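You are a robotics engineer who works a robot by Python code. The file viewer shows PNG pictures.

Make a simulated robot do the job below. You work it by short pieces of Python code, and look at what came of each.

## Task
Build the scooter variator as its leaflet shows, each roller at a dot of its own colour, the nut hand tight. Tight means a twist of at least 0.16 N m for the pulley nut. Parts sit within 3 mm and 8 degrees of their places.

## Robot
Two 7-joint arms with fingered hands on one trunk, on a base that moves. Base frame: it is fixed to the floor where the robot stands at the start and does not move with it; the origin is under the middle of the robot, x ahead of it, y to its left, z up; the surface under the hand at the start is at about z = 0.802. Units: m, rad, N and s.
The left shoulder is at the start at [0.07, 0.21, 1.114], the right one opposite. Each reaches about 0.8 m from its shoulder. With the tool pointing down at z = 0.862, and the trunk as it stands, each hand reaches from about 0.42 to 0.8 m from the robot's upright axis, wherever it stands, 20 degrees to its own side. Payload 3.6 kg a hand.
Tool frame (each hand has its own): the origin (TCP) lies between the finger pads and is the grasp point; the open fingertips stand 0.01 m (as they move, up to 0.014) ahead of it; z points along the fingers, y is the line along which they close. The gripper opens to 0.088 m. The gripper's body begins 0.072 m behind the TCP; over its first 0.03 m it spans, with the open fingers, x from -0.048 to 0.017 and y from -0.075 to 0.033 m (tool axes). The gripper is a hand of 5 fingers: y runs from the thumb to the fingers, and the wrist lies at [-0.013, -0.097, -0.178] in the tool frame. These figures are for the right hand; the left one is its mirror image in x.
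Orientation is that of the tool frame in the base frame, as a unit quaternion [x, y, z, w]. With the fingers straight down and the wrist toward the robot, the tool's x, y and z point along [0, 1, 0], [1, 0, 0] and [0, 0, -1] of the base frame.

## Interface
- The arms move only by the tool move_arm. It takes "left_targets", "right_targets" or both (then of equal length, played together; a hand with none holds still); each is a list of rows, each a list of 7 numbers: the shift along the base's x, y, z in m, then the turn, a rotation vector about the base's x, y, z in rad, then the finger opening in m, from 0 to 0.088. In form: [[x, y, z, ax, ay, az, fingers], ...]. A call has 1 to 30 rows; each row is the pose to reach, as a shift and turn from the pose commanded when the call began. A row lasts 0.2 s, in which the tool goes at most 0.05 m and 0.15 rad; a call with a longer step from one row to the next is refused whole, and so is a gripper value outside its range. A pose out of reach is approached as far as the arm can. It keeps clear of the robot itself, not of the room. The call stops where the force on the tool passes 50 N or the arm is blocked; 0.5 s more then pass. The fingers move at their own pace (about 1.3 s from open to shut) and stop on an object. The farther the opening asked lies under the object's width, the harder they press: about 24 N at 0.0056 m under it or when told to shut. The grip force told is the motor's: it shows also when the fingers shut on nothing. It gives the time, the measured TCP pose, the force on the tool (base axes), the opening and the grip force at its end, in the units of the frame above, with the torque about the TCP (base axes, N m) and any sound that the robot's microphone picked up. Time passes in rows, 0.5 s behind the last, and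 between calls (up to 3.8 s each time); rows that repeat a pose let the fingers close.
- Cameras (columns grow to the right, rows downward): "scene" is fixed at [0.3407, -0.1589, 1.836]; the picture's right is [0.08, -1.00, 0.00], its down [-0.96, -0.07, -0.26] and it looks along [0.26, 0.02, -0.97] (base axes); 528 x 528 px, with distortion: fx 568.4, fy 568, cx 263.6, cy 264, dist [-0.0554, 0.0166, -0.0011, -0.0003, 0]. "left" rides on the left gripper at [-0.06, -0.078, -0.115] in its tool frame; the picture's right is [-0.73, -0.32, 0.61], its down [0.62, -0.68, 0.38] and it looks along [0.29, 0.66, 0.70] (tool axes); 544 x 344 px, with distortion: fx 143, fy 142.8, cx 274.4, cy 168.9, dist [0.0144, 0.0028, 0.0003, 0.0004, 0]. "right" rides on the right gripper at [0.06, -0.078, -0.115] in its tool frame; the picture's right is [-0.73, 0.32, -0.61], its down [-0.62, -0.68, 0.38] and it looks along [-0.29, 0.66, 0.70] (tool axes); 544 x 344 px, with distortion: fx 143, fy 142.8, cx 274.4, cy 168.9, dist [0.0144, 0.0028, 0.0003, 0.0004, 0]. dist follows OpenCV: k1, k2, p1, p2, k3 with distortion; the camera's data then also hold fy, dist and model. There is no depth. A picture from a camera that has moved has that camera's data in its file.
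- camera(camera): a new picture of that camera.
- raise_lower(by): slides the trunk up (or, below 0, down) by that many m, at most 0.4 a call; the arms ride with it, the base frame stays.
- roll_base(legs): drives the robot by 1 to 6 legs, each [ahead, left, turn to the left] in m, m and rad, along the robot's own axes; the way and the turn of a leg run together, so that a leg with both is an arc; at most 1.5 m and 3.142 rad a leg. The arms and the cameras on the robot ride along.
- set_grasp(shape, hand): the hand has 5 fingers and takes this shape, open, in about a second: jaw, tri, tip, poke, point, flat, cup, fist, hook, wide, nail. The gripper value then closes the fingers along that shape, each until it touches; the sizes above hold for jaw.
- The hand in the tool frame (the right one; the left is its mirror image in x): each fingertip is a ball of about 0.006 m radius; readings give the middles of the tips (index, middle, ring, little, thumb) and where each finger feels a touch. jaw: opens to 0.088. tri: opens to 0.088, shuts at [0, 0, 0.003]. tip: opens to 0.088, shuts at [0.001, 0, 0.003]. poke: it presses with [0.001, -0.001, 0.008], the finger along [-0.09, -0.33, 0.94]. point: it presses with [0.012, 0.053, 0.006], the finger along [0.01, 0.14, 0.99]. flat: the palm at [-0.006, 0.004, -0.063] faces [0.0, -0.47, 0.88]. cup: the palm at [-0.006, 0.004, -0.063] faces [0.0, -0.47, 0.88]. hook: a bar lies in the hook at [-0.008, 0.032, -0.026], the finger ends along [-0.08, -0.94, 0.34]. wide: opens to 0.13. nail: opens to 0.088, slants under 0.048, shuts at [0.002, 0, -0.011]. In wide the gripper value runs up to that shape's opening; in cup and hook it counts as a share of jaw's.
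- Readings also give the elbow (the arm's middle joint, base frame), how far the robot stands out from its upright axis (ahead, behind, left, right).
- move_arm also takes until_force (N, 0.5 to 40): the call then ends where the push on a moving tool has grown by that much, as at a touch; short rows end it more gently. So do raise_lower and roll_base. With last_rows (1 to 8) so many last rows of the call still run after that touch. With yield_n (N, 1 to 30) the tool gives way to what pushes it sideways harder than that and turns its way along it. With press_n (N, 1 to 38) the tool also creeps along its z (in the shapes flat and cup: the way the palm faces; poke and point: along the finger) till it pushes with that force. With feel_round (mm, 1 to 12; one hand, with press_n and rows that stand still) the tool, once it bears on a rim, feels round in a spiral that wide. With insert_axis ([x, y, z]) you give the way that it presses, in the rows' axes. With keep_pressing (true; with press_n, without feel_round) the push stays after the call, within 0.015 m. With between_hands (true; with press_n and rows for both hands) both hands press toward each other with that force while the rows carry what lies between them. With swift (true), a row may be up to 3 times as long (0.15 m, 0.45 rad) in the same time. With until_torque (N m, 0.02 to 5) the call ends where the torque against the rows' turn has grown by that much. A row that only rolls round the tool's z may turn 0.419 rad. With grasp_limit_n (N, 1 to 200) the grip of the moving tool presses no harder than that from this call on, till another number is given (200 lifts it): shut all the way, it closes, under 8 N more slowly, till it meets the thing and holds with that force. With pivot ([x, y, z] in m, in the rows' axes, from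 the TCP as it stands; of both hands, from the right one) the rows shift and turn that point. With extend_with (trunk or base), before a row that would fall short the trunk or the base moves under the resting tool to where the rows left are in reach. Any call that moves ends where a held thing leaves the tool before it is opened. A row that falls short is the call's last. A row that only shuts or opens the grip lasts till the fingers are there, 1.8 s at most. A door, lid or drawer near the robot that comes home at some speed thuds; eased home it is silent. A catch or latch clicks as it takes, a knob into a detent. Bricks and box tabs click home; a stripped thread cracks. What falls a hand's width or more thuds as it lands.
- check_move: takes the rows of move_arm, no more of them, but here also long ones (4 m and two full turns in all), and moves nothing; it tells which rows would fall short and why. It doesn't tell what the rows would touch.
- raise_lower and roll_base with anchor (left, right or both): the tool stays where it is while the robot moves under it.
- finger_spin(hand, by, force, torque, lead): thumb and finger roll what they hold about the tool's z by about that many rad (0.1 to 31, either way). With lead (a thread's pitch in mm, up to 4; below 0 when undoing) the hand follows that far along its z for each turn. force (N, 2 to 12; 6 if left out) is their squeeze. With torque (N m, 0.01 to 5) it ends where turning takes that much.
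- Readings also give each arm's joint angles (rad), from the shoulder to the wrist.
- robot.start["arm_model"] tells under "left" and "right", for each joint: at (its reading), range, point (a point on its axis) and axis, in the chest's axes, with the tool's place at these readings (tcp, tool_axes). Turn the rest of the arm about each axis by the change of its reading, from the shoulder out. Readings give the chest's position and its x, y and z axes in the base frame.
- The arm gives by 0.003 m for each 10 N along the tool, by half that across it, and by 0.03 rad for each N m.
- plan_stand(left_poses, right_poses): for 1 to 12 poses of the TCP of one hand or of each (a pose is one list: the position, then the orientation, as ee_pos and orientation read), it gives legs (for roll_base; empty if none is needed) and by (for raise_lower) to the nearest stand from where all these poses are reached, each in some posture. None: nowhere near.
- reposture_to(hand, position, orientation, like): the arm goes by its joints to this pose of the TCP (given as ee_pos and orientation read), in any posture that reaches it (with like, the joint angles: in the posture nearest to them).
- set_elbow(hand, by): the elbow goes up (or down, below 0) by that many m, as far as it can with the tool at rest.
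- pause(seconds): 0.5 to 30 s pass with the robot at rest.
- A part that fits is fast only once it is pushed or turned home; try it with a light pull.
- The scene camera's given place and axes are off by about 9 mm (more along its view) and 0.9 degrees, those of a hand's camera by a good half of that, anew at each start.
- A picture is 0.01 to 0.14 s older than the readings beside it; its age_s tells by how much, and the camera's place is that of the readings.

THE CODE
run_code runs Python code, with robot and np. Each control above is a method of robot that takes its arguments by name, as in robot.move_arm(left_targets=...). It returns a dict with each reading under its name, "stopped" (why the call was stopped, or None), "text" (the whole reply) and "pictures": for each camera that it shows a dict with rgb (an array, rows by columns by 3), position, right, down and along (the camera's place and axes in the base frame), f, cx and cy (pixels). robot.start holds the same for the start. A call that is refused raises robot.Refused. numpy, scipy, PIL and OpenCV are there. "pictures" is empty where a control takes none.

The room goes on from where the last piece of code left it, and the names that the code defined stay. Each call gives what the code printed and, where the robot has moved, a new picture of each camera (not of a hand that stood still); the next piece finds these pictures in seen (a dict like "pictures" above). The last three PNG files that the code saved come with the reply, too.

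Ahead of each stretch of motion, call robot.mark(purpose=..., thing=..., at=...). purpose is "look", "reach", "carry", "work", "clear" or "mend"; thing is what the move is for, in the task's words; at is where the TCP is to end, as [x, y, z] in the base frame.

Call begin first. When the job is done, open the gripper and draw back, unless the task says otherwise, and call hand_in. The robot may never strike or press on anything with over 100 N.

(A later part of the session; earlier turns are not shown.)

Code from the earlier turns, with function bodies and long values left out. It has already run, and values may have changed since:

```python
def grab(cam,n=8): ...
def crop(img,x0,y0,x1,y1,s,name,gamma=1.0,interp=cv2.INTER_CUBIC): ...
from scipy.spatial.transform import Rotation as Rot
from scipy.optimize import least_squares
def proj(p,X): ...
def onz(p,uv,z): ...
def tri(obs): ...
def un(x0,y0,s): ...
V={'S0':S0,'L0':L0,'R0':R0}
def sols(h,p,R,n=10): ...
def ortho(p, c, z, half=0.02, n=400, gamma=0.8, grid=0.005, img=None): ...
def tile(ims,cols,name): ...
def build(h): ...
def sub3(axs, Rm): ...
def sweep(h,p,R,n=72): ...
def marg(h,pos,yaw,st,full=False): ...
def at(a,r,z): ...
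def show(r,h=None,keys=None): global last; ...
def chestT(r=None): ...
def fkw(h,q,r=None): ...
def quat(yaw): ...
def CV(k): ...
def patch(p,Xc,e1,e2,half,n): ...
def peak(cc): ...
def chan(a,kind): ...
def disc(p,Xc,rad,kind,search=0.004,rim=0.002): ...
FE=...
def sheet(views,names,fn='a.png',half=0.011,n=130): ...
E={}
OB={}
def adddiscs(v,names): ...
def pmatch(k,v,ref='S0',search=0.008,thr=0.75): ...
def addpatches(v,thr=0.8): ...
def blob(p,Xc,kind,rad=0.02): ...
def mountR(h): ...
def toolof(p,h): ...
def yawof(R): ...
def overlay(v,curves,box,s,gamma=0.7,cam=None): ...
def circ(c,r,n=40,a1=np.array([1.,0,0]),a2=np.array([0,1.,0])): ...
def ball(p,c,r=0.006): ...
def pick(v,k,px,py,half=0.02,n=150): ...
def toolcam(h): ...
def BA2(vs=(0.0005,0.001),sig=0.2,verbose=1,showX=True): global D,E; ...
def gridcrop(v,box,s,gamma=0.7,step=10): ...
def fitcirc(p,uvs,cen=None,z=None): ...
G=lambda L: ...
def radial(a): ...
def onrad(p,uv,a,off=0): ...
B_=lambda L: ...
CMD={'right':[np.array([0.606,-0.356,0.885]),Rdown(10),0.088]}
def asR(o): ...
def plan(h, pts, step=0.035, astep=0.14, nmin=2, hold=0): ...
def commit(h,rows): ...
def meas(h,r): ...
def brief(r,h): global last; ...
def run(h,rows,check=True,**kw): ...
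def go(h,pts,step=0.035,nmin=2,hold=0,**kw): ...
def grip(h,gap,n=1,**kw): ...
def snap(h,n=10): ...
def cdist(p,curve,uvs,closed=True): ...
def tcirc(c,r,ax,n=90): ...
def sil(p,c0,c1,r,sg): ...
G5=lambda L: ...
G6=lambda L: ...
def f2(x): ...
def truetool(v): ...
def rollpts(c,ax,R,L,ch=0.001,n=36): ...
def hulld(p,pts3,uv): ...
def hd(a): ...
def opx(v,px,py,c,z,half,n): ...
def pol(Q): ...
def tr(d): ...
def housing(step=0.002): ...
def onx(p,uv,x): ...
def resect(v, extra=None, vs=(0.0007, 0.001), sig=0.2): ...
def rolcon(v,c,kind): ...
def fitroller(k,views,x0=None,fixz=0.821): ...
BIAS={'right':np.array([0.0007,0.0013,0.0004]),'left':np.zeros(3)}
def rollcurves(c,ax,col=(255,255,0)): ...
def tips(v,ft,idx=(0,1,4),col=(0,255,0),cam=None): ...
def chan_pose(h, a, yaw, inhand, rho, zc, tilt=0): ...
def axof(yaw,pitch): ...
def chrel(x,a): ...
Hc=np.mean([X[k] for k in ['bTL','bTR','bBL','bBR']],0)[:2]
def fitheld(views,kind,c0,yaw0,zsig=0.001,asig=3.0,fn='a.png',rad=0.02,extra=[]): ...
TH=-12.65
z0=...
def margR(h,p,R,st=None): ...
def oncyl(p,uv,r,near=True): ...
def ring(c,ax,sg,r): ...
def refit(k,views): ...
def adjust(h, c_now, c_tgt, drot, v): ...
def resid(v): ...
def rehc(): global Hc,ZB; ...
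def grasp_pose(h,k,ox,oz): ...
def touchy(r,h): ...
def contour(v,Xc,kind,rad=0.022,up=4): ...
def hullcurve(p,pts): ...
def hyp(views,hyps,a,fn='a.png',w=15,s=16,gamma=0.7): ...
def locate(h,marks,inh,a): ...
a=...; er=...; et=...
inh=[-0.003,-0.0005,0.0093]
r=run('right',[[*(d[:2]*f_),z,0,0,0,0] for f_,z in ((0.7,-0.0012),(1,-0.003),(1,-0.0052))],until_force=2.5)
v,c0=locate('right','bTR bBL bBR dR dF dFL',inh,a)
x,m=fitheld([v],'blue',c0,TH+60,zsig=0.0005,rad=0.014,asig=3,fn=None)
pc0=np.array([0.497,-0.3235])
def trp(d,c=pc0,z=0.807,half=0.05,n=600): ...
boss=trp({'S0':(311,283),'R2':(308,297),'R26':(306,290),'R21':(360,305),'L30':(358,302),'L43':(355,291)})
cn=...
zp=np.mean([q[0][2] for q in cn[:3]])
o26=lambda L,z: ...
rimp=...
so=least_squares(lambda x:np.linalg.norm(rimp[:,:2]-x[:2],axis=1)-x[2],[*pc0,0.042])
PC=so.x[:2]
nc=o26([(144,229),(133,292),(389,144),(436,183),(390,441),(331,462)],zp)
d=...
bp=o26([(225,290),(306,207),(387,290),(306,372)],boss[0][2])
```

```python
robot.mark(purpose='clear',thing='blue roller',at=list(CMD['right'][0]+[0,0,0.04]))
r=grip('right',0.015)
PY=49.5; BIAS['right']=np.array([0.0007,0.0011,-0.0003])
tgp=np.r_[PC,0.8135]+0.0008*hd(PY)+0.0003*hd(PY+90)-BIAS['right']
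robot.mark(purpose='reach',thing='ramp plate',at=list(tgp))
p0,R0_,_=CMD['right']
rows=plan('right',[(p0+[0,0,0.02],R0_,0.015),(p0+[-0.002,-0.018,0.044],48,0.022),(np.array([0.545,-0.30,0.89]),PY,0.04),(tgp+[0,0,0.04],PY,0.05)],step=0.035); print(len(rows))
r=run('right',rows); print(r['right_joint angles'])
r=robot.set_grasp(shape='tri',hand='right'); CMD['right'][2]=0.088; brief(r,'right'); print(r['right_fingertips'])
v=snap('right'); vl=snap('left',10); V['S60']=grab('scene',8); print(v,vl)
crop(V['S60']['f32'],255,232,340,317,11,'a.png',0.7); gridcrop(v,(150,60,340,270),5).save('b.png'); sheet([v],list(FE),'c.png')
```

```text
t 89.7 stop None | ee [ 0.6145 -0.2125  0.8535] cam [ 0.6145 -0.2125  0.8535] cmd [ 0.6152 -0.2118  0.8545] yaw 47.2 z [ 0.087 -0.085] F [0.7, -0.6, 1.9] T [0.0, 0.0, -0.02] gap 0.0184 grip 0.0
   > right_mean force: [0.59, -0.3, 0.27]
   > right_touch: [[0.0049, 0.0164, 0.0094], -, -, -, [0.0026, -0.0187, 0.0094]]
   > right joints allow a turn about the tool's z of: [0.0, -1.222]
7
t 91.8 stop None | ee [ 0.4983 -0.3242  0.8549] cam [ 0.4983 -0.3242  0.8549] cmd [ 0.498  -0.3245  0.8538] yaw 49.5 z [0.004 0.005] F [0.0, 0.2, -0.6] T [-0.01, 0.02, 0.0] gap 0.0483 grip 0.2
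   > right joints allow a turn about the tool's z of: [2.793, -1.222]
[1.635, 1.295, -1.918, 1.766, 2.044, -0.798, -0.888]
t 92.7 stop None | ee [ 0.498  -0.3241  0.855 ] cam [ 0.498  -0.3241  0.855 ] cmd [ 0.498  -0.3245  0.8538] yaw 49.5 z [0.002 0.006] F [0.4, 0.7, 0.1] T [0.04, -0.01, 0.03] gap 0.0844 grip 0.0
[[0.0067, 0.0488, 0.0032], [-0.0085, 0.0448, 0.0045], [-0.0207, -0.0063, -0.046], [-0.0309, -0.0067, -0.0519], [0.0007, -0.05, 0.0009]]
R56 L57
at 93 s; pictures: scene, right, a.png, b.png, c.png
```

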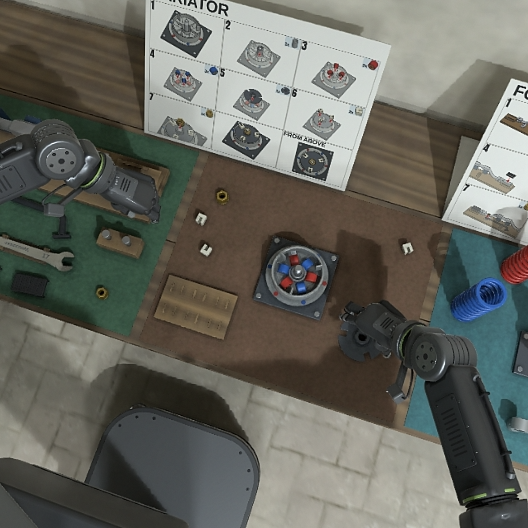

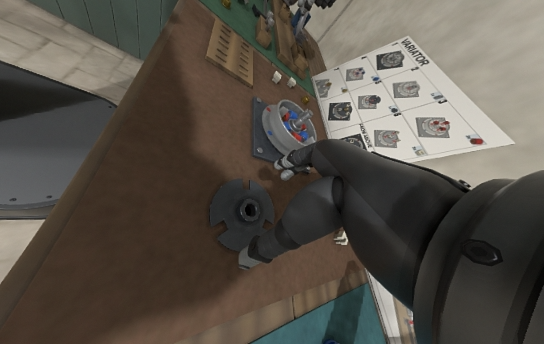

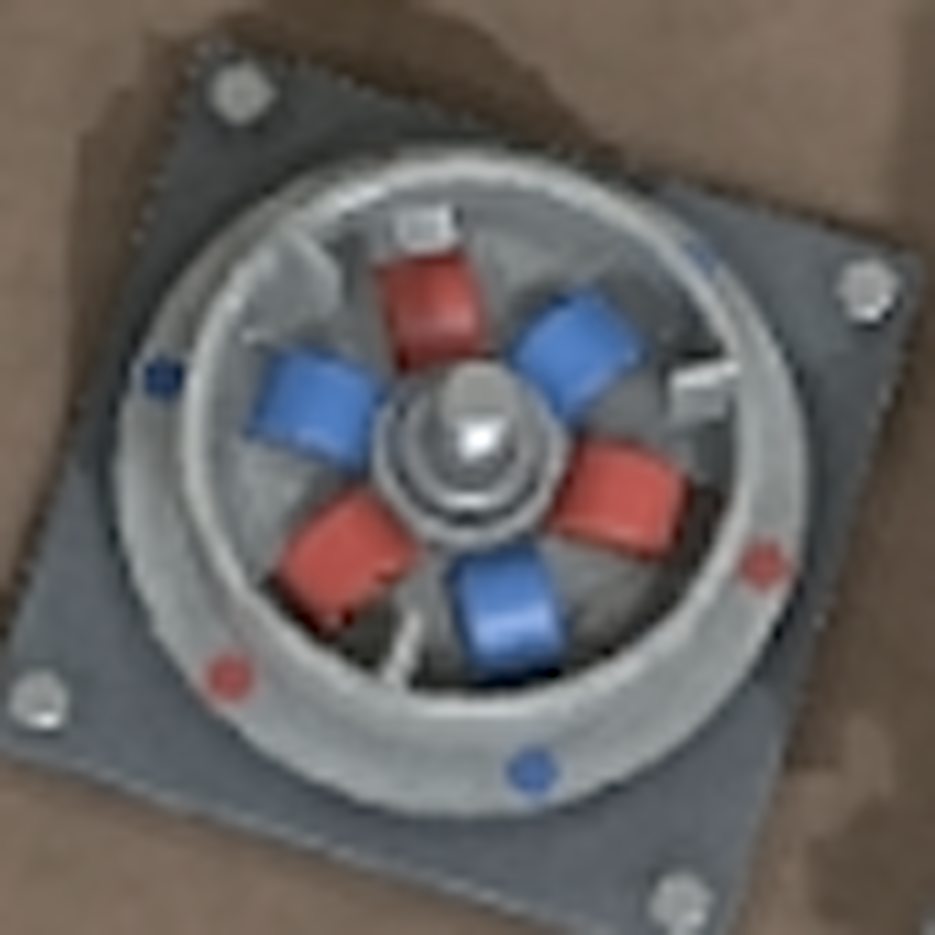

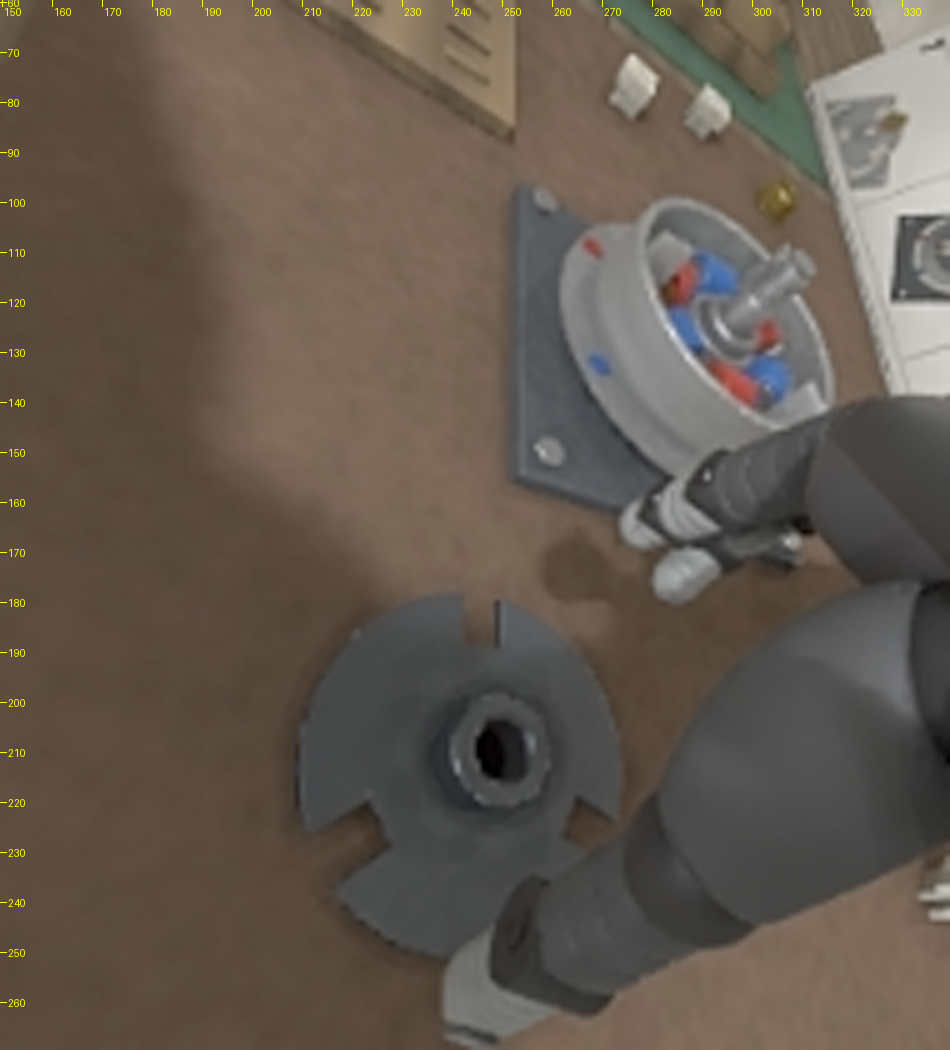

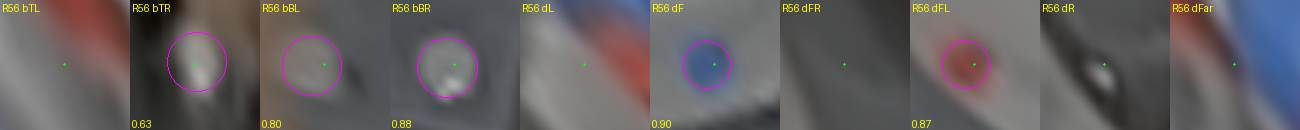

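```python
adddiscs(v,'bBL bBR dF dFL'); addpatches(v); print(resect(v),truetool(v)[0]-CMD['right'][0])
adddiscs(vl,'bTL bBL dL dFL'); E[vl]=np.zeros(6)
for o in OB.values(): o.setdefault('dummy',None); o.pop('dummy')
print(resect(vl,vs=(0.0015,0.002)))
seat=[]
for i in range(6):
    aa=TH+30+60*i; kind='red' if i%2==0 else 'blue'; c=np.r_[Hc,0.8366]+0.026*radial(aa)[0]
    x_,m=fitheld(['S60'],kind,c,aa-90,zsig=0.0002,asig=2,rad=0.016,fn=None); print(round(aa),kind,chrel(x_,aa),m); seat+=rollcurves(c,hd(aa-90))
tile([overlay('S60',seat,(273,247,323,297),14),overlay(v,seat,(272,98,322,148),14)],2,'a.png')
def platecurves(c,rot,R=None,col=(0,255,255),zoff=0):
    # plate top centre c; notches at rot+120k
    R=np.eye(3) if R is None else R; pts=[]
    for k in range(3):
        er,et=radial(rot+120*k)
        for sg in (-1,1): pts+=[er*r_+sg*et*0.00525 for r_ in np.arange(0.0283,0.042,0.0015)]
        pts+=[er*0.0283+et*t for t in np.linspace(-0.005,0.005,6)]
        pts+=[0.0421*hd(rot+120*k+b_) for b_ in np.linspace(8,112,36)]
    pts=np.r_[pts,circ([0,0,0.0095],0.013,40),circ([0,0,0.0095],0.0075,30)]
    return [(np.array(c)+pts@R.T,col)]
overlay(v,platecurves(np.r_[PC,0.8054],79.5),(200,170,285,260),10,0.55).save('b.png')
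```

```text
(19, array([ 1.3, -0.4, -1.1, -0. , -0.3,  0.5]), np.float64(0.07)) [0.0008 0.001  0.0005]
(3, array([-0.3,  0.4, -1.2,  0.8,  0.3, -0.2]), np.float64(0.18))
17 red rho 25.9 tau -0.31 z 0.8366 dyaw 0.5 pitch -2.2 0.1
77 blue rho 25.7 tau -0.95 z 0.8366 dyaw -0.5 pitch 7.4 0.14
137 red rho 26.7 tau -0.90 z 0.8366 dyaw -0.2 pitch 7.4 0.12
197 blue rho 26.8 tau 1.11 z 0.8366 dyaw 0.0 pitch 0.4 0.09
257 red rho 26.6 tau 1.31 z 0.8366 dyaw 0.8 pitch -8.0 0.12
317 blue rho 25.8 tau 0.81 z 0.8366 dyaw -1.0 pitch 0.1 0.16
at 93 s; pictures: a.png, b.png
```

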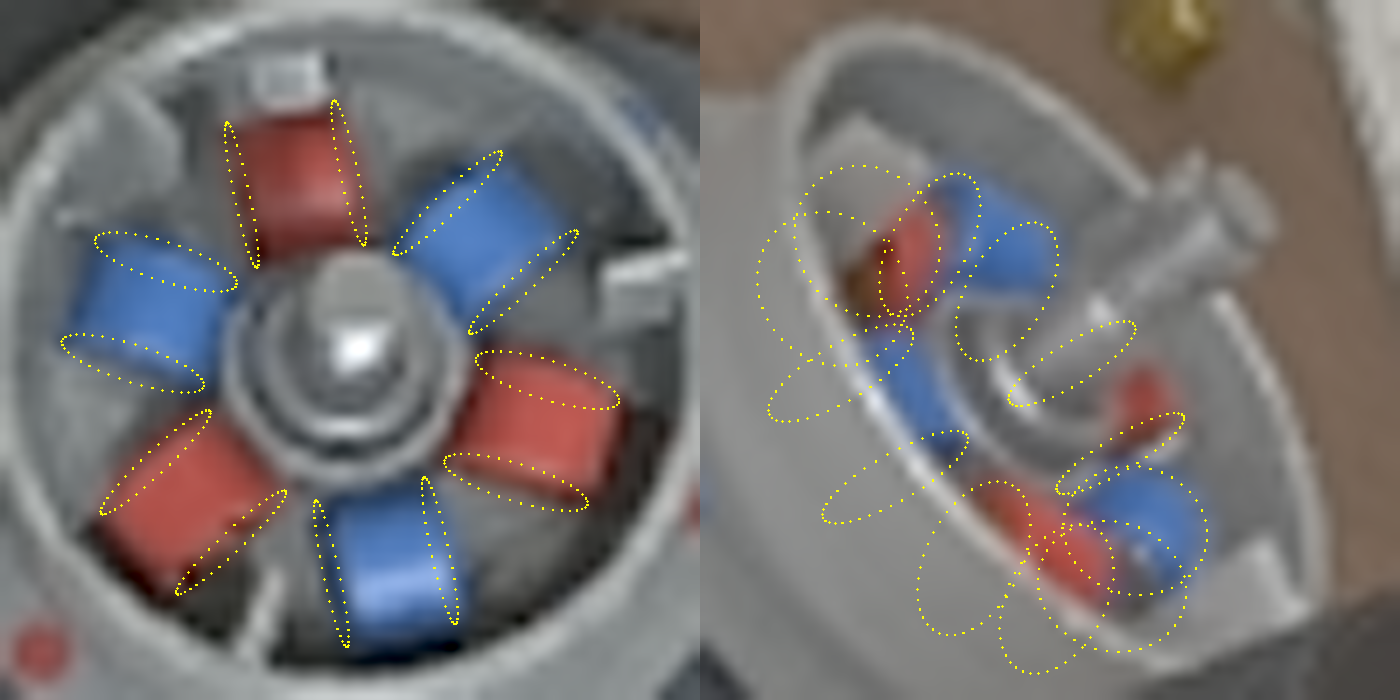

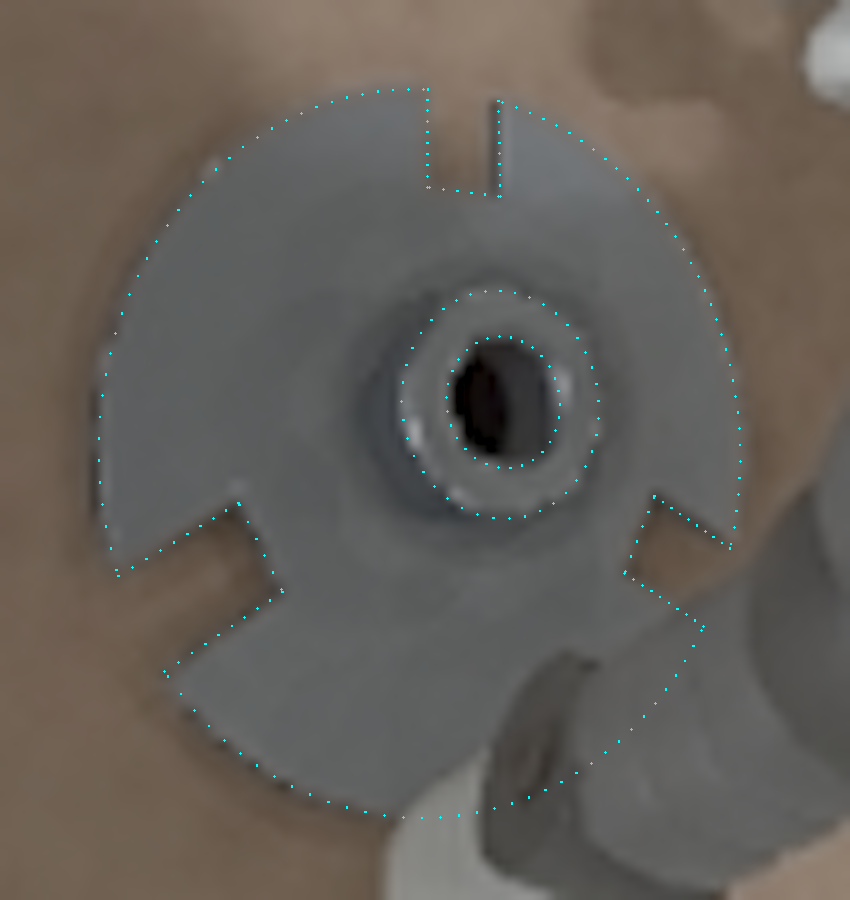

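```python
BIAS['right']=np.array([0.0008,0.001,0.0002])
tgp=np.r_[PC,0.8145]+0.0008*hd(PY)+0.0003*hd(PY+90)-BIAS['right']
robot.mark(purpose='reach',thing='ramp plate',at=list(tgp))
r=go('right',[(tgp+[0,0,0.008],PY,0.04),(tgp,PY,0.035)],step=0.012,hold=1); print(r['right_fingertips'])
v=snap('right'); adddiscs(v,'bBR dF'); addpatches(v); print(v,resect(v),truetool(v)[0]-CMD['right'][0])
t_,R_=truetool(v); print('boss top in tool',R_.T@(np.r_[PC,0.8149]-t_))
overlay(v,platecurves(np.r_[PC,0.8054],79.5)+tips(v,r['right_fingertips']),(210,150,310,260),9,0.5).save('b.png')
```

```text
t 94.4 stop None | ee [ 0.4962 -0.3249  0.8135] cam [ 0.4962 -0.3249  0.8135] cmd [ 0.4979 -0.3244  0.8143] yaw 49.4 z [0. 0.] F [0.0, -1.7, 1.9] T [-0.01, 0.02, -0.03] gap 0.0327 grip 4.4
   > right_touch: [[0.0112, 0.0221, 0.0102], -, -, -, [0.0025, -0.0181, 0.0064]]
   > right joints allow a turn about the tool's z of: [0.349, -1.396]
[[0.0067, 0.0212, 0.0031], [-0.0078, 0.0211, 0.0019], [-0.0217, -0.0057, -0.0487], [-0.0306, -0.0062, -0.0532], [-0.0003, -0.0189, 0.0024]]
R58 (17, array([ 0.9, -0.7,  0.2, -0.1, -1.2, -0.8]), np.float64(0.06)) [0.0007 0.0004 0.0005]
boss top in tool [-0.     -0.0003 -0.0001]
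at 94 s; pictures: scene, right, b.png
```

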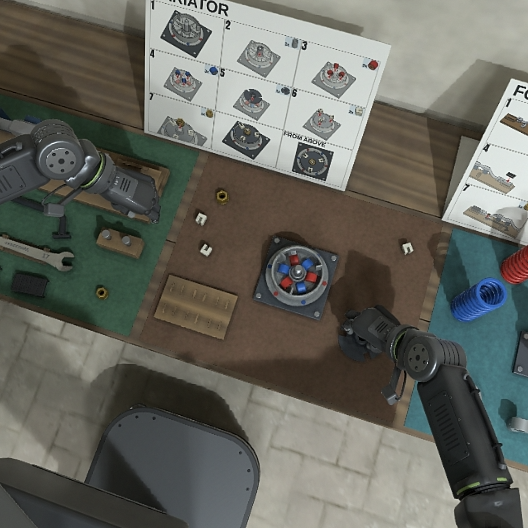

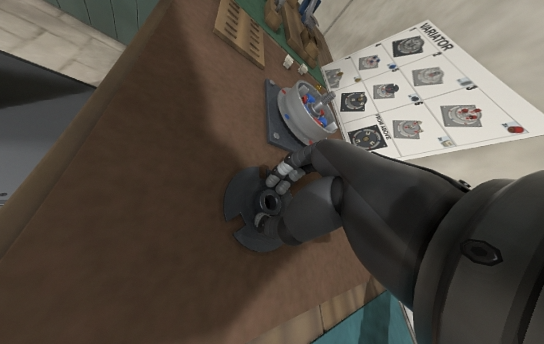

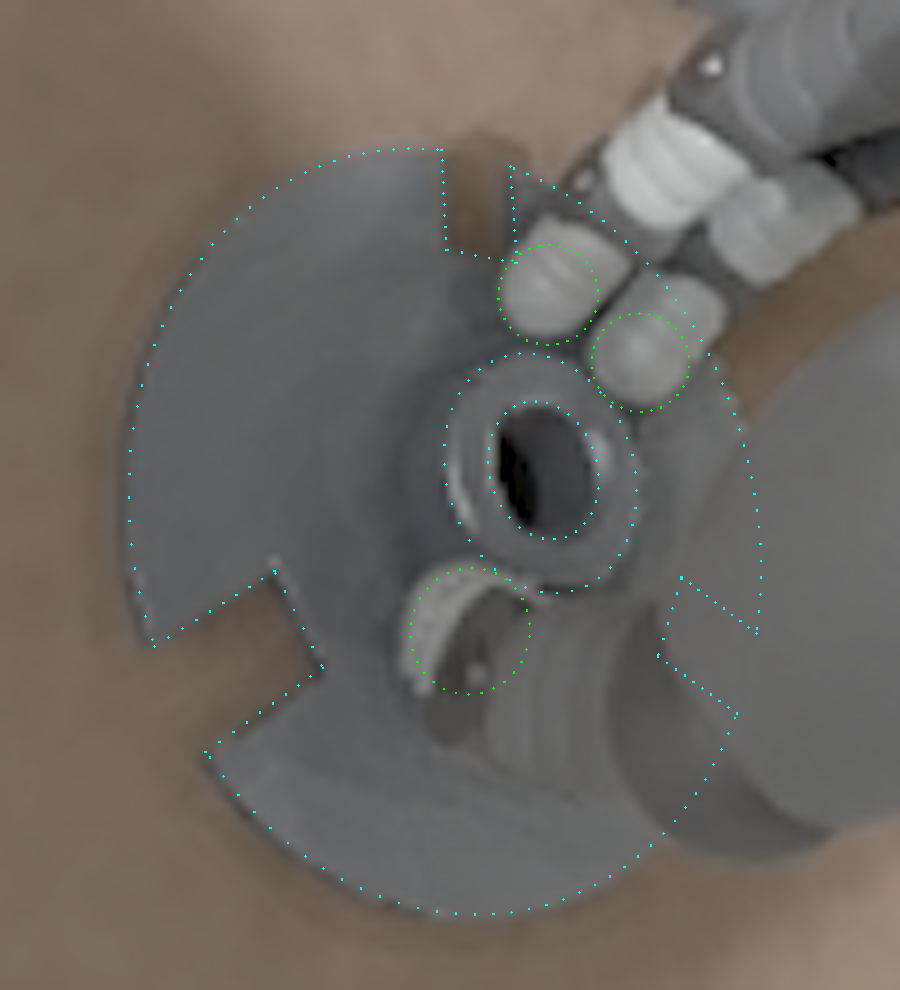

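```python
r=run('right',[[0,0,0.0003,0,0,0,0.0]]*3,check=False,grasp_limit_n=12); print(r['right_fingertips'])
v=snap('right'); adddiscs(v,'bBR dF'); addpatches(v); print(v,resect(v),truetool(v)[0]-CMD['right'][0])
overlay(v,platecurves(np.r_[PC,0.8054],79.5)+tips(v,r['right_fingertips']),(210,150,310,260),9,0.5).save('b.png')
```

```text
t 95.6 stop None | ee [ 0.4966 -0.3245  0.8139] cam [ 0.4966 -0.3245  0.8139] cmd [ 0.4979 -0.3244  0.8146] yaw 49.4 z [0. 0.] F [0.1, 0.7, 1.4] T [0.0, -0.02, -0.01] gap 0.0208 grip 8.0
   > right_mean force: [-0.27, 0.01, 1.02]
   > right_touch: [[0.0061, 0.0124, 0.0032], [-0.0075, 0.0116, 0.0031], -, -, [0.0002, -0.0122, 0.0019]]
   > right joints allow a turn about the tool's z of: [0.349, -1.396]
[[0.008, 0.0152, 0.0037], [-0.0081, 0.0166, 0.0033], [-0.0214, -0.004, -0.0551], [-0.0307, -0.0052, -0.0593], [0.0004, -0.0159, 0.0018]]
R59 (17, array([ 0.7, -0.9,  0.2, -0.2, -0.9, -1.1]), np.float64(0.06)) [0.0008 0.0007 0.0006]
at 96 s; pictures: scene, right, b.png
```

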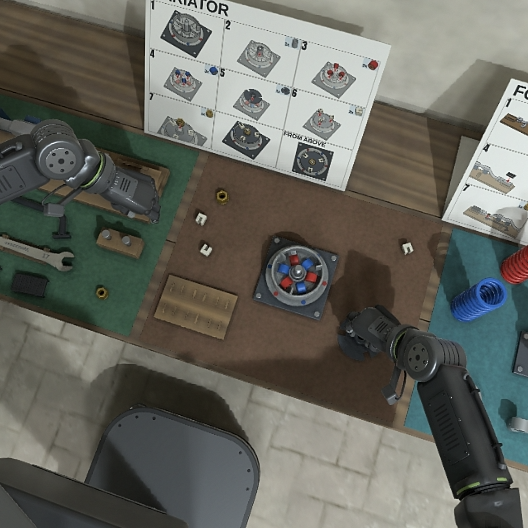

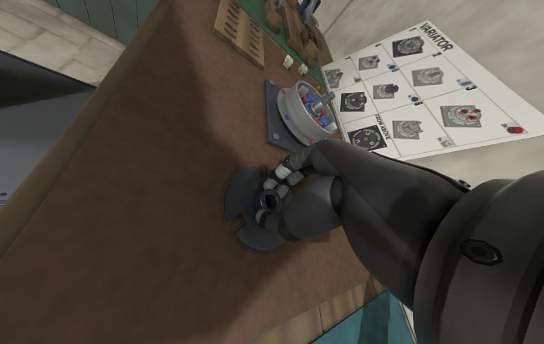

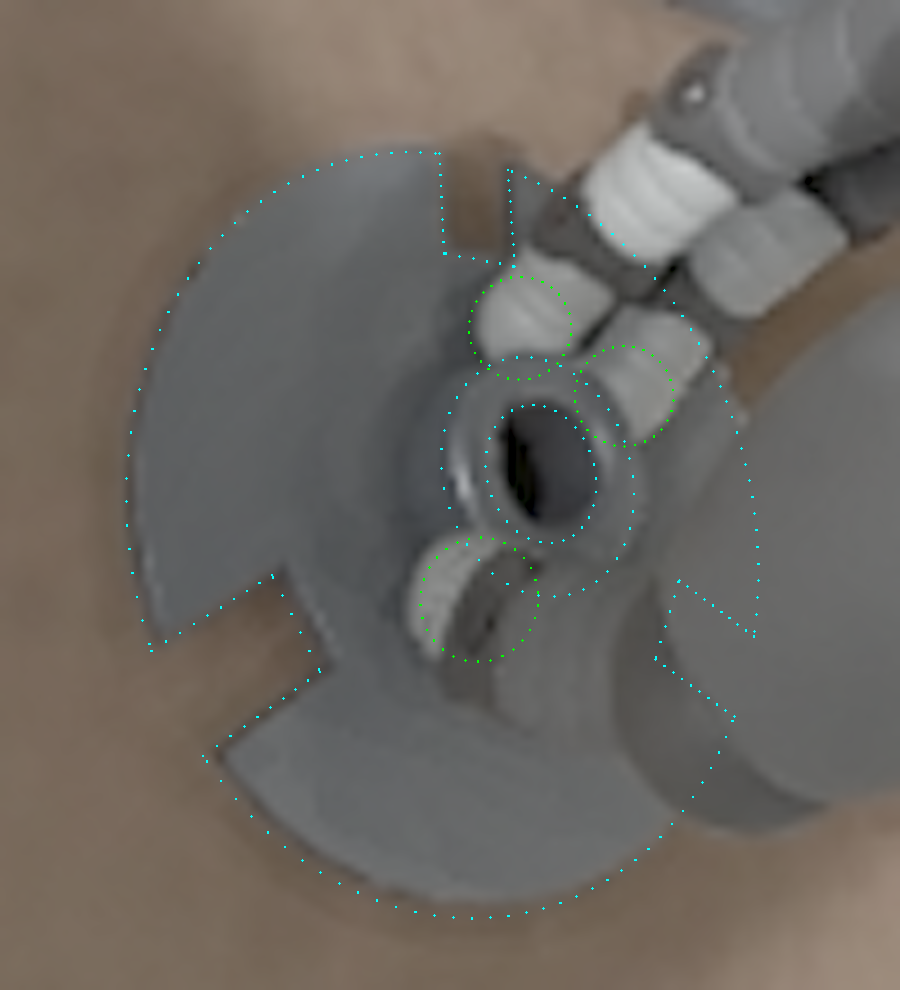

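```python
robot.mark(purpose='carry',thing='ramp plate',at=[Hc[0],Hc[1],0.859])
p0,R0_,_=CMD['right']
r=go('right',[(p0+[0,0,0.02],R0_,0)],step=0.007); print(r['right_fingertips'])
v=snap('right'); adddiscs(v,'bBR dF'); addpatches(v); print(v,resect(v),truetool(v)[0]-CMD['right'][0])
t_,R_=truetool(v)
overlay(v,platecurves(t_+R_@[0,0.001,0.0098],79.5),(210,150,310,260),9,0.5).save('b.png')
```

```text
t 96.8 stop None | ee [ 0.4965 -0.3238  0.8344] cam [ 0.4965 -0.3238  0.8344] cmd [ 0.4979 -0.3244  0.8346] yaw 49.4 z [0. 0.] F [0.6, -0.7, -1.3] T [0.0, 0.0, 0.0] gap 0.0207 grip 12.4
   > right_touch: [[0.006, 0.0126, 0.0027], [-0.0065, 0.0116, 0.0032], -, -, [-0.0002, -0.0122, 0.0024]]
   > right joints allow a turn about the tool's z of: [0.349, -1.396]
[[0.0069, 0.0154, 0.0023], [-0.0066, 0.0163, 0.0024], [-0.0214, -0.004, -0.0551], [-0.0307, -0.0052, -0.0593], [0.0001, -0.0167, 0.0027]]
R60 (17, array([ 0.7, -0.3, -0.3, -0.1,  0.3, -1. ]), np.float64(0.05)) [ 0.001   0.0011 -0.0012]
at 97 s; pictures: scene, right, b.png
```

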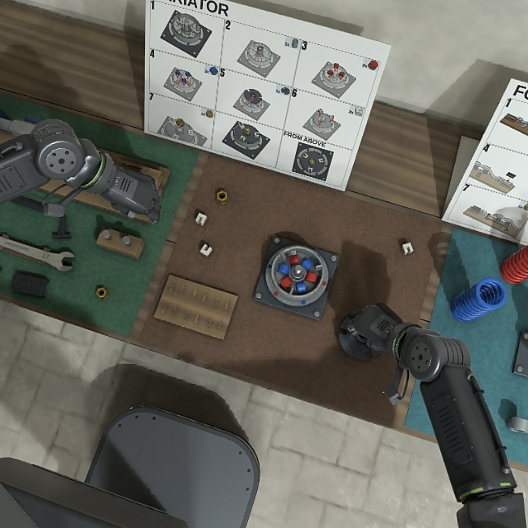

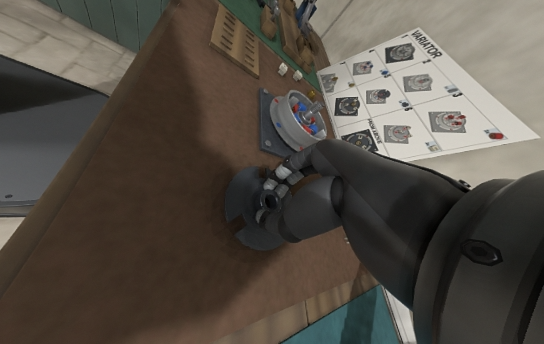

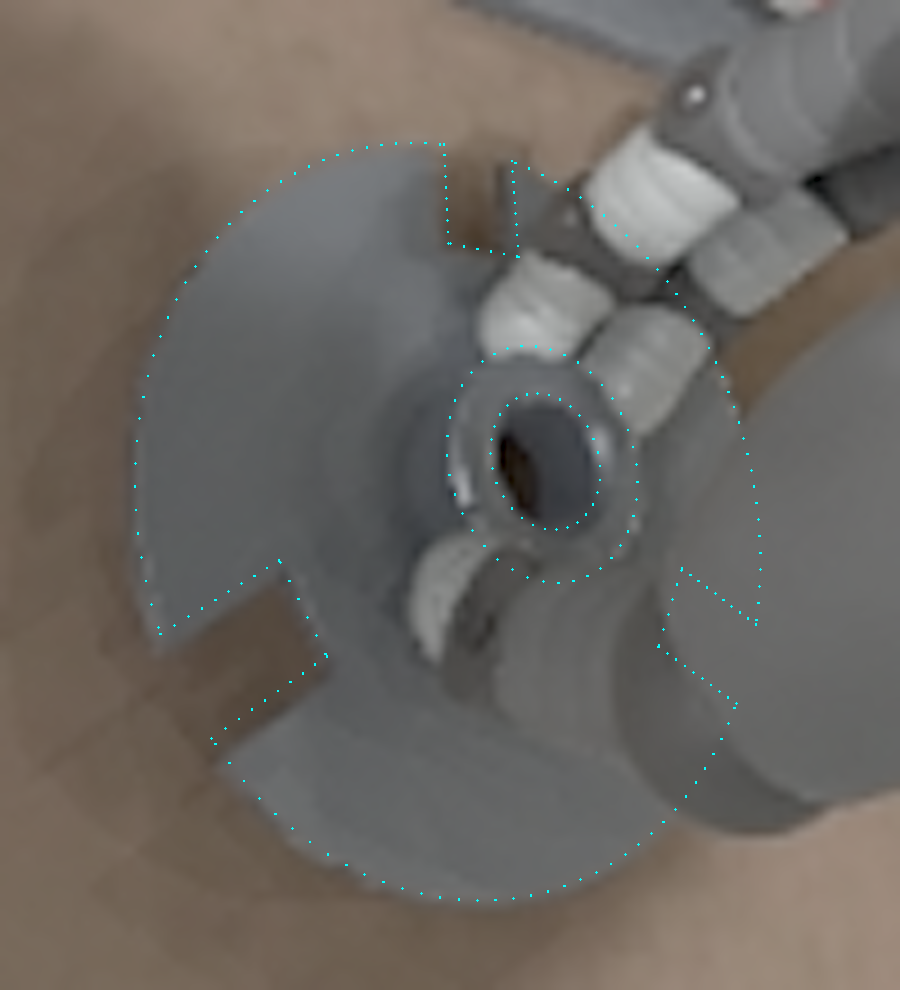

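```python
p0,R0_,_=CMD['right']; yw=PY-32.15-1.5
ph=np.r_[Hc,0.897]-np.array([0.001,0.0011,-0.001])
rows=plan('right',[(p0+[0.004,0.004,0.035],46,0),(np.array([0.53,-0.285,0.902]),35,0),(np.array([0.585,-0.215,0.905]),20,0),(ph,yw,0)],step=0.026,hold=1); print(len(rows))
r=run('right',rows); print(r['right_fingertips'])
v=snap('right'); vl=snap('left',16); print(v,vl)
gridcrop(v,(195,145,315,270),9,0.55).save('a.png'); gridcrop(vl,(225,80,305,150),12,0.6).save('b.png'); sheet([v,vl],list(FE),'c.png')
```

```text
10
t 99.1 stop None | ee [ 0.5991 -0.1984  0.8976] cam [ 0.5991 -0.1984  0.8976] cmd [ 0.5993 -0.1983  0.898 ] yaw 15.8 z [ 0.002 -0.004] F [0.1, -0.1, -1.8] T [-0.02, -0.04, 0.01] gap 0.0205 grip 11.8
   > right_touch: [[0.0066, 0.0117, 0.0033], [-0.0065, 0.0126, 0.0026], -, -, [0.0003, -0.0121, 0.0021]]
   > right joints allow a turn about the tool's z of: [2.094, -1.571]
[[0.0069, 0.0154, 0.0023], [-0.0066, 0.0163, 0.0024], [-0.0214, -0.004, -0.0551], [-0.0307, -0.0052, -0.0593], [0.0001, -0.0167, 0.0027]]
R61 L62
at 99 s; pictures: scene, right, a.png, b.png, c.png
```

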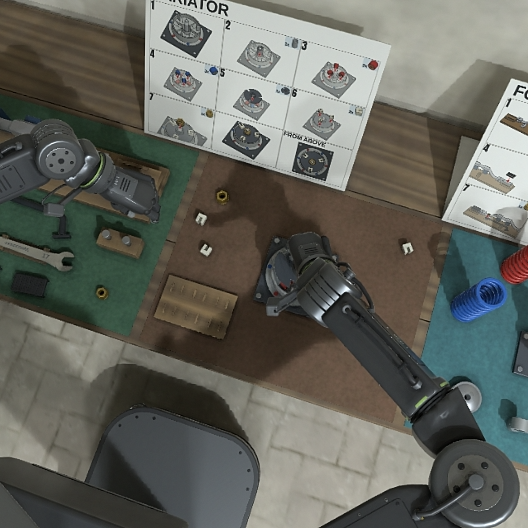

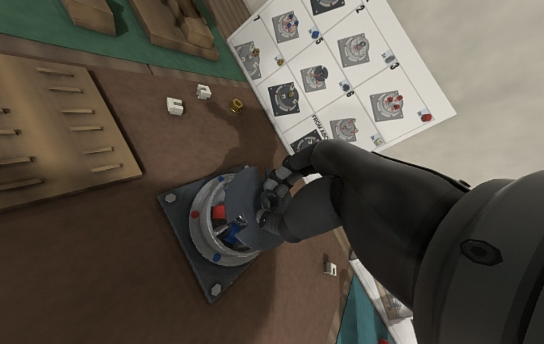

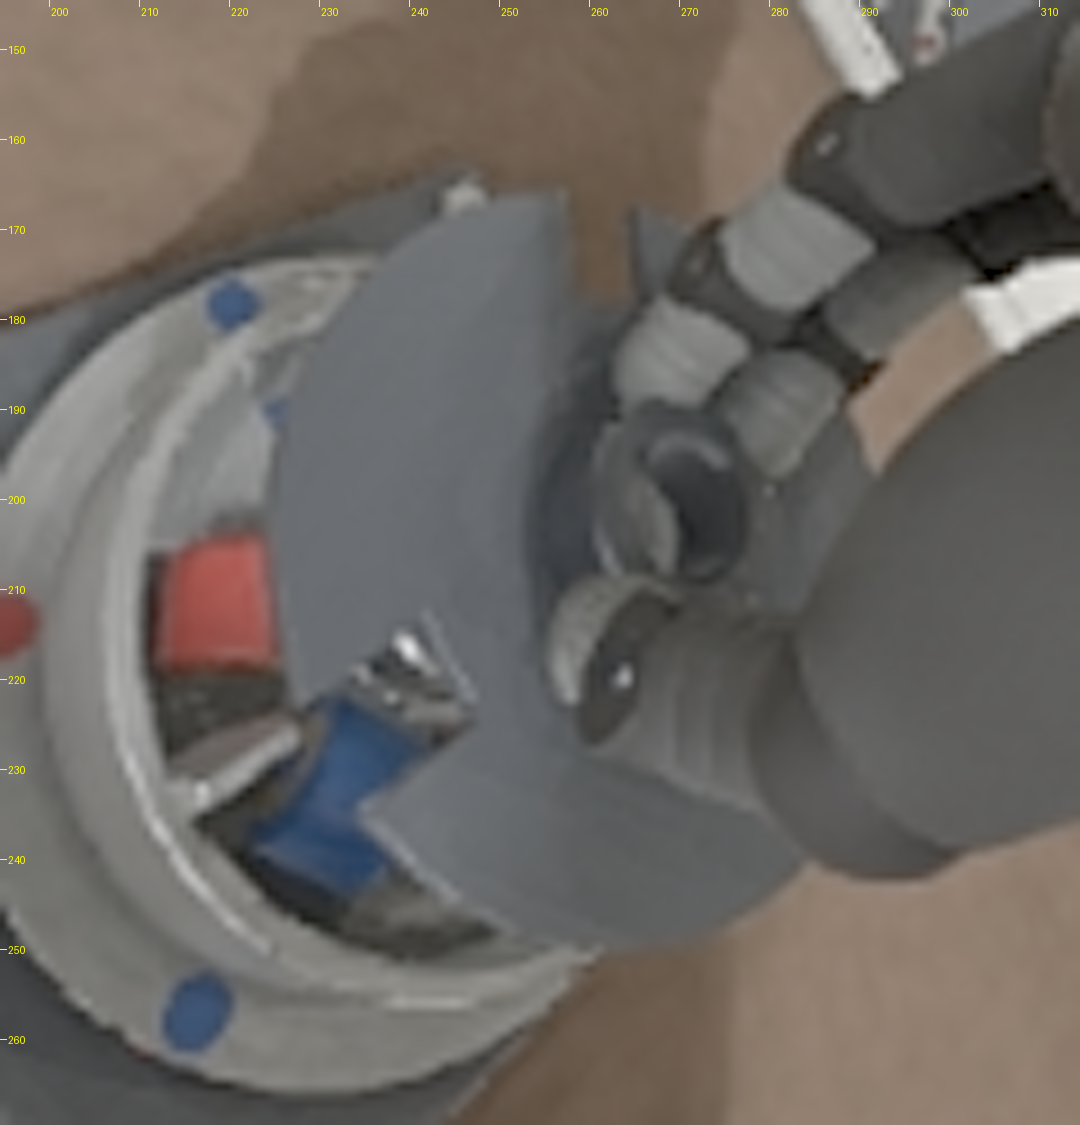

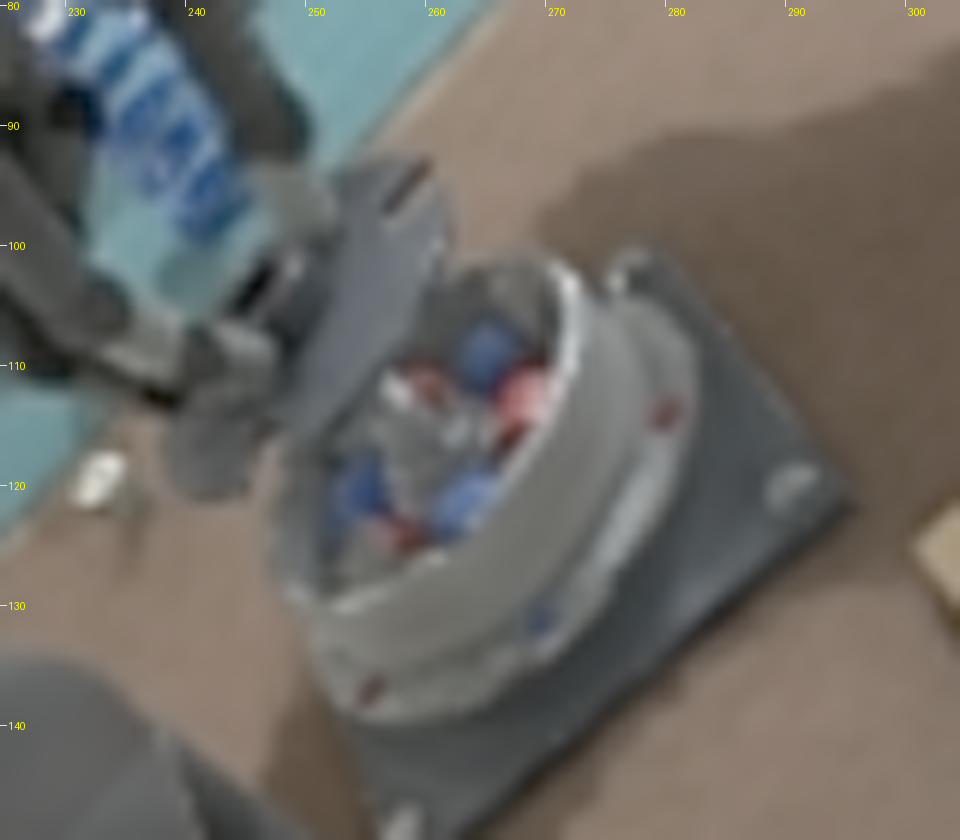

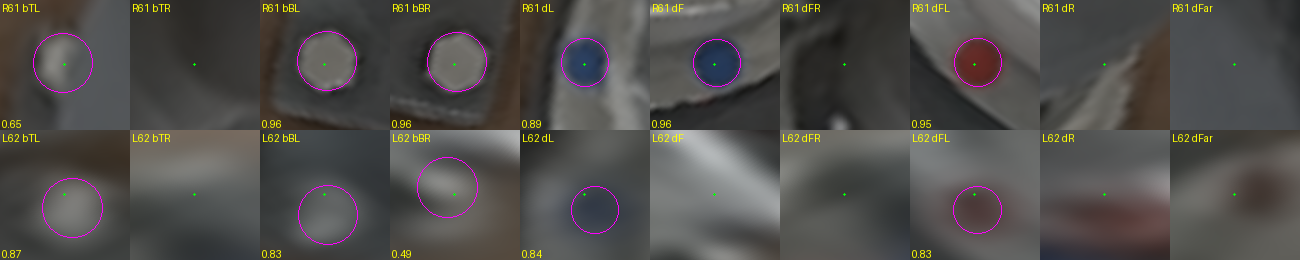

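```python
adddiscs(v,'bBL bBR dF dFL'); addpatches(v); print(resect(v),truetool(v)[0]-CMD['right'][0])
gq=un(195,145,9); Gq=lambda L:np.array([gq(*q) for q in L]); p=CV(v)
def PT_(x,loc): return x[:3]+np.asarray(loc)@Rot.from_rotvec(x[3:6]).as_matrix().T
def ncorner(k,sg,outer):
    er,et=radial(TH+60+120*k); return er*(0.04177 if outer else 0.0283)+sg*et*0.00525
cor=[((0,1,True),(567,190)),((0,-1,True),(637,207)),((1,-1,True),(298,722)),((1,-1,False),(428,612)),((1,1,False),(478,708)),((1,1,True),(358,808))]
rimq=Gq([(480,205),(380,257),(310,345),(277,450),(270,550),(282,660),(430,885),(520,935),(650,950),(760,910),(805,868),(862,440)])
bq=Gq([(593,475),(610,425),(660,401),(605,555)]); hq=Gq([(745,515),(705,582),(725,455)])
def f(x):
    o=[(proj(p,PT_(x,[ncorner(*c)]))[0]-gq(*uv)) for c,uv in cor]
    o+=[cdist(p,PT_(x,circ([0,0,0],0.0421,120)),rimq),0.7*cdist(p,PT_(x,circ([0,0,0.0093],0.013,60)),bq),0.5*cdist(p,PT_(x,circ([0,0,0.0093],0.0075,60)),hq)]
    o.append([(x[2]-z0)/0.001*0.3]); return np.concatenate(o)
t_,R_=truetool(v); z0=t_[2]-0.0099
so=least_squares(f,np.r_[t_[:2],z0,0,0,0],x_scale=[1e-3]*3+[0.02]*3,loss='soft_l1',f_scale=0.4); xp=so.x
print('centre-Hc',(xp[:2]-Hc)*1000,'z',xp[2],z0,'rot deg',np.degrees(xp[3:]),'sd',np.sqrt(np.diag(np.linalg.inv(so.jac.T@so.jac)))*0.35*np.r_[1e3,1e3,1e3,57,57,57],so.fun.round(1))
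adddiscs(vl,'bTL dL dFL bBL'); print(resect(vl,vs=(0.0015,0.002)))
cv_=platecurves(xp[:3],TH+60,Rot.from_rotvec(xp[3:]).as_matrix())
overlay(v,cv_+[(circ([*Hc,0.8778],0.0051,20),(255,0,255))],(195,145,315,270),8,0.55).save('a.png'); overlay(vl,cv_+housing()[:4],(225,80,305,150),12,0.6).save('b.png')
```

```text
(17, array([-0.4,  0.5,  0.2, -0.1,  0.3,  1.1]), np.float64(0.05)) [ 0.0006  0.0017 -0.0005]
centre-Hc [-0.1835  0.54  ] z 0.8884960785691403 0.8876471063567055 rot deg [0.2894 0.5533 1.0756] sd [0.2623 0.1866 0.4578 0.5838 0.6306 0.3586] [ 0.1  0.1 -0.1 -0.2  0.6 -1.9 -1.   1.3 -0.8  1.1  0.1 -0.  -0.5  0.   0.3  0.1  0.1  0.7  0.2 -0.1 -0.3  0.  -0.2 -0.2 -0.6 -0.3 -0.4 -0.7  0.5  0.2  0.8
  0.3]
(4, array([ 2.3, -0.3, -0.8,  0.3, -0.3,  1. ]), np.float64(0.13))
at 99 s; pictures: a.png, b.png
```

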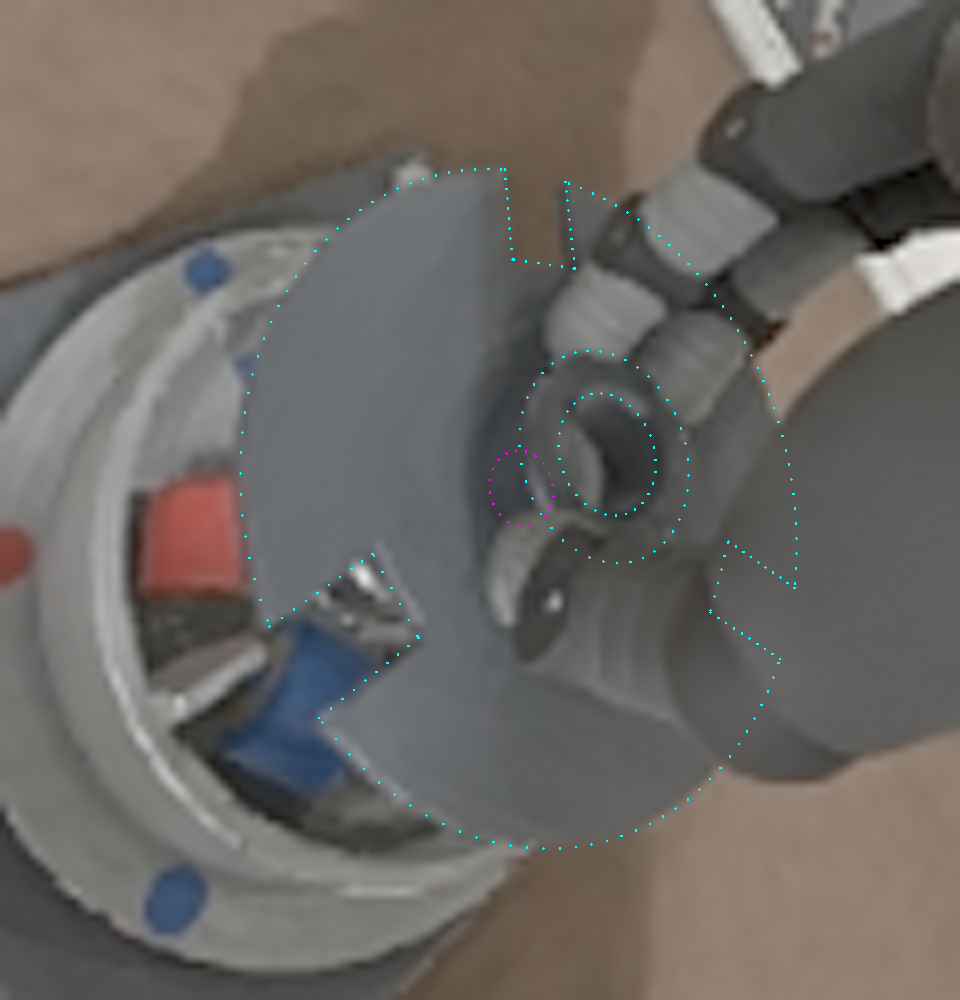

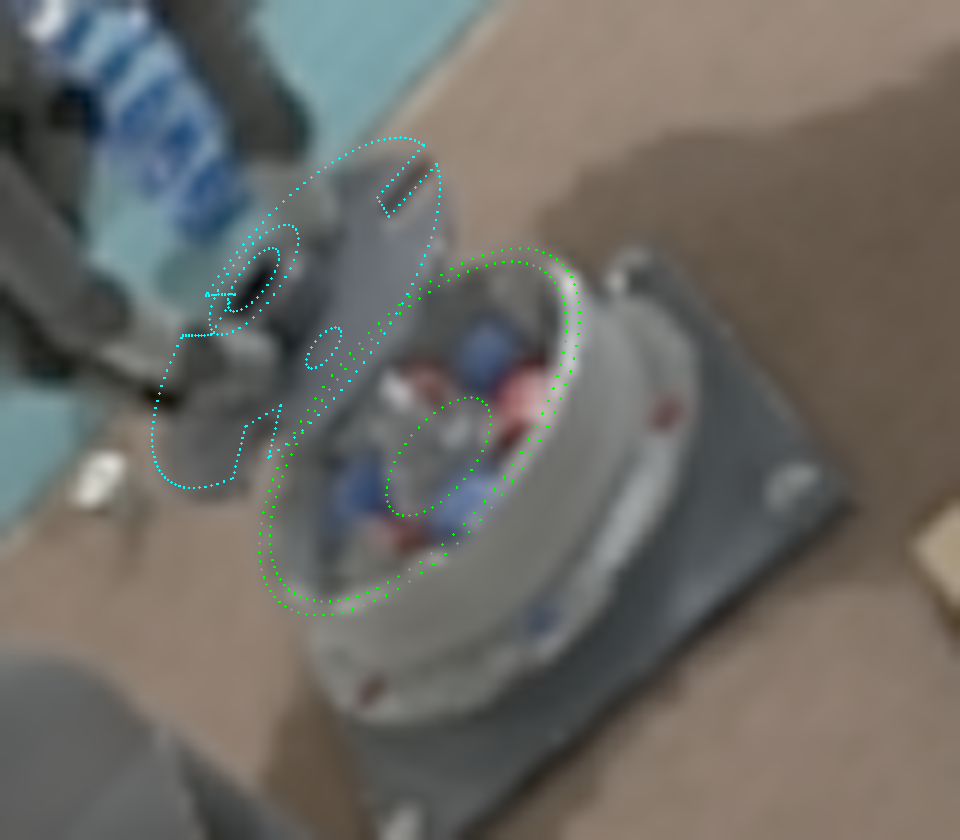

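```python
p0,R0_,_=CMD['right']; R1_=Rot.from_euler('z',-1.0,degrees=True).as_matrix()@R0_; p1=p0+[-0.0002,-0.0002,0]
robot.mark(purpose='carry',thing='ramp plate onto the shaft',at=[p1[0],p1[1],0.859])
rows=plan('right',[(np.r_[p1[:2],0.893],R1_,0),(np.r_[p1[:2],0.8575],R1_,0)],step=0.005); print(len(rows))
r=run('right',rows,until_force=4); print(r['right_fingertips'])
v=snap('right'); adddiscs(v,'bTL bBL bBR dF dFL'); addpatches(v); print(v,resect(v),truetool(v)[0],resid(v))
t_,R_=truetool(v)
overlay(v,platecurves(np.r_[Hc,t_[2]-0.0099],TH+60)+housing()[-6:],(205,150,305,265),10,0.55).save('a.png')
```

```text
9
t 101.7 stop stopped in row 9 (right hand): the force on the tool changed by as much as was asked; the commanded pose now lies on the row's line, as far along as the tool got | ee [ 0.5994 -0.1988  0.8593] cam [ 0.5994 -0.1988  0.8593] cmd [ 0.5991 -0.1985  0.8575] yaw 14.8 z [ 0.002 -0.001] F [-0.7, 0.9, 0.5] T [0.01, 0.01, 0.02] gap 0.0205 grip 12.1
   > right_touch: [[0.006, 0.0123, 0.0034], [-0.0057, 0.0126, 0.0033], -, -, [-0.0004, -0.0123, 0.0027]]
   > right joints allow a turn about the tool's z of: [2.094, -0.175]
   > stopped in row 9 (right hand): the force on the tool changed by as much as was asked; the commanded pose now lies on the row's line, as far along as the tool got
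[[0.0069, 0.0154, 0.0023], [-0.0066, 0.0163, 0.0024], [-0.0214, -0.004, -0.0551], [-0.0307, -0.0052, -0.0593], [0.0001, -0.0167, 0.0027]]
R63 (16, array([ 1.5, -0.4, -0.4,  0.1, -0. ,  0.7]), np.float64(0.07)) [ 0.5995 -0.1969  0.861 ] {'bTL': (0.14, 0.12), 'bBL': (0.13, 0.17), 'bBR': (-0.2, 0.04), 'dF': (0.07, -0.03), 'dFL': (-0.01, -0.09)}
at 102 s; pictures: scene, right, a.png
```

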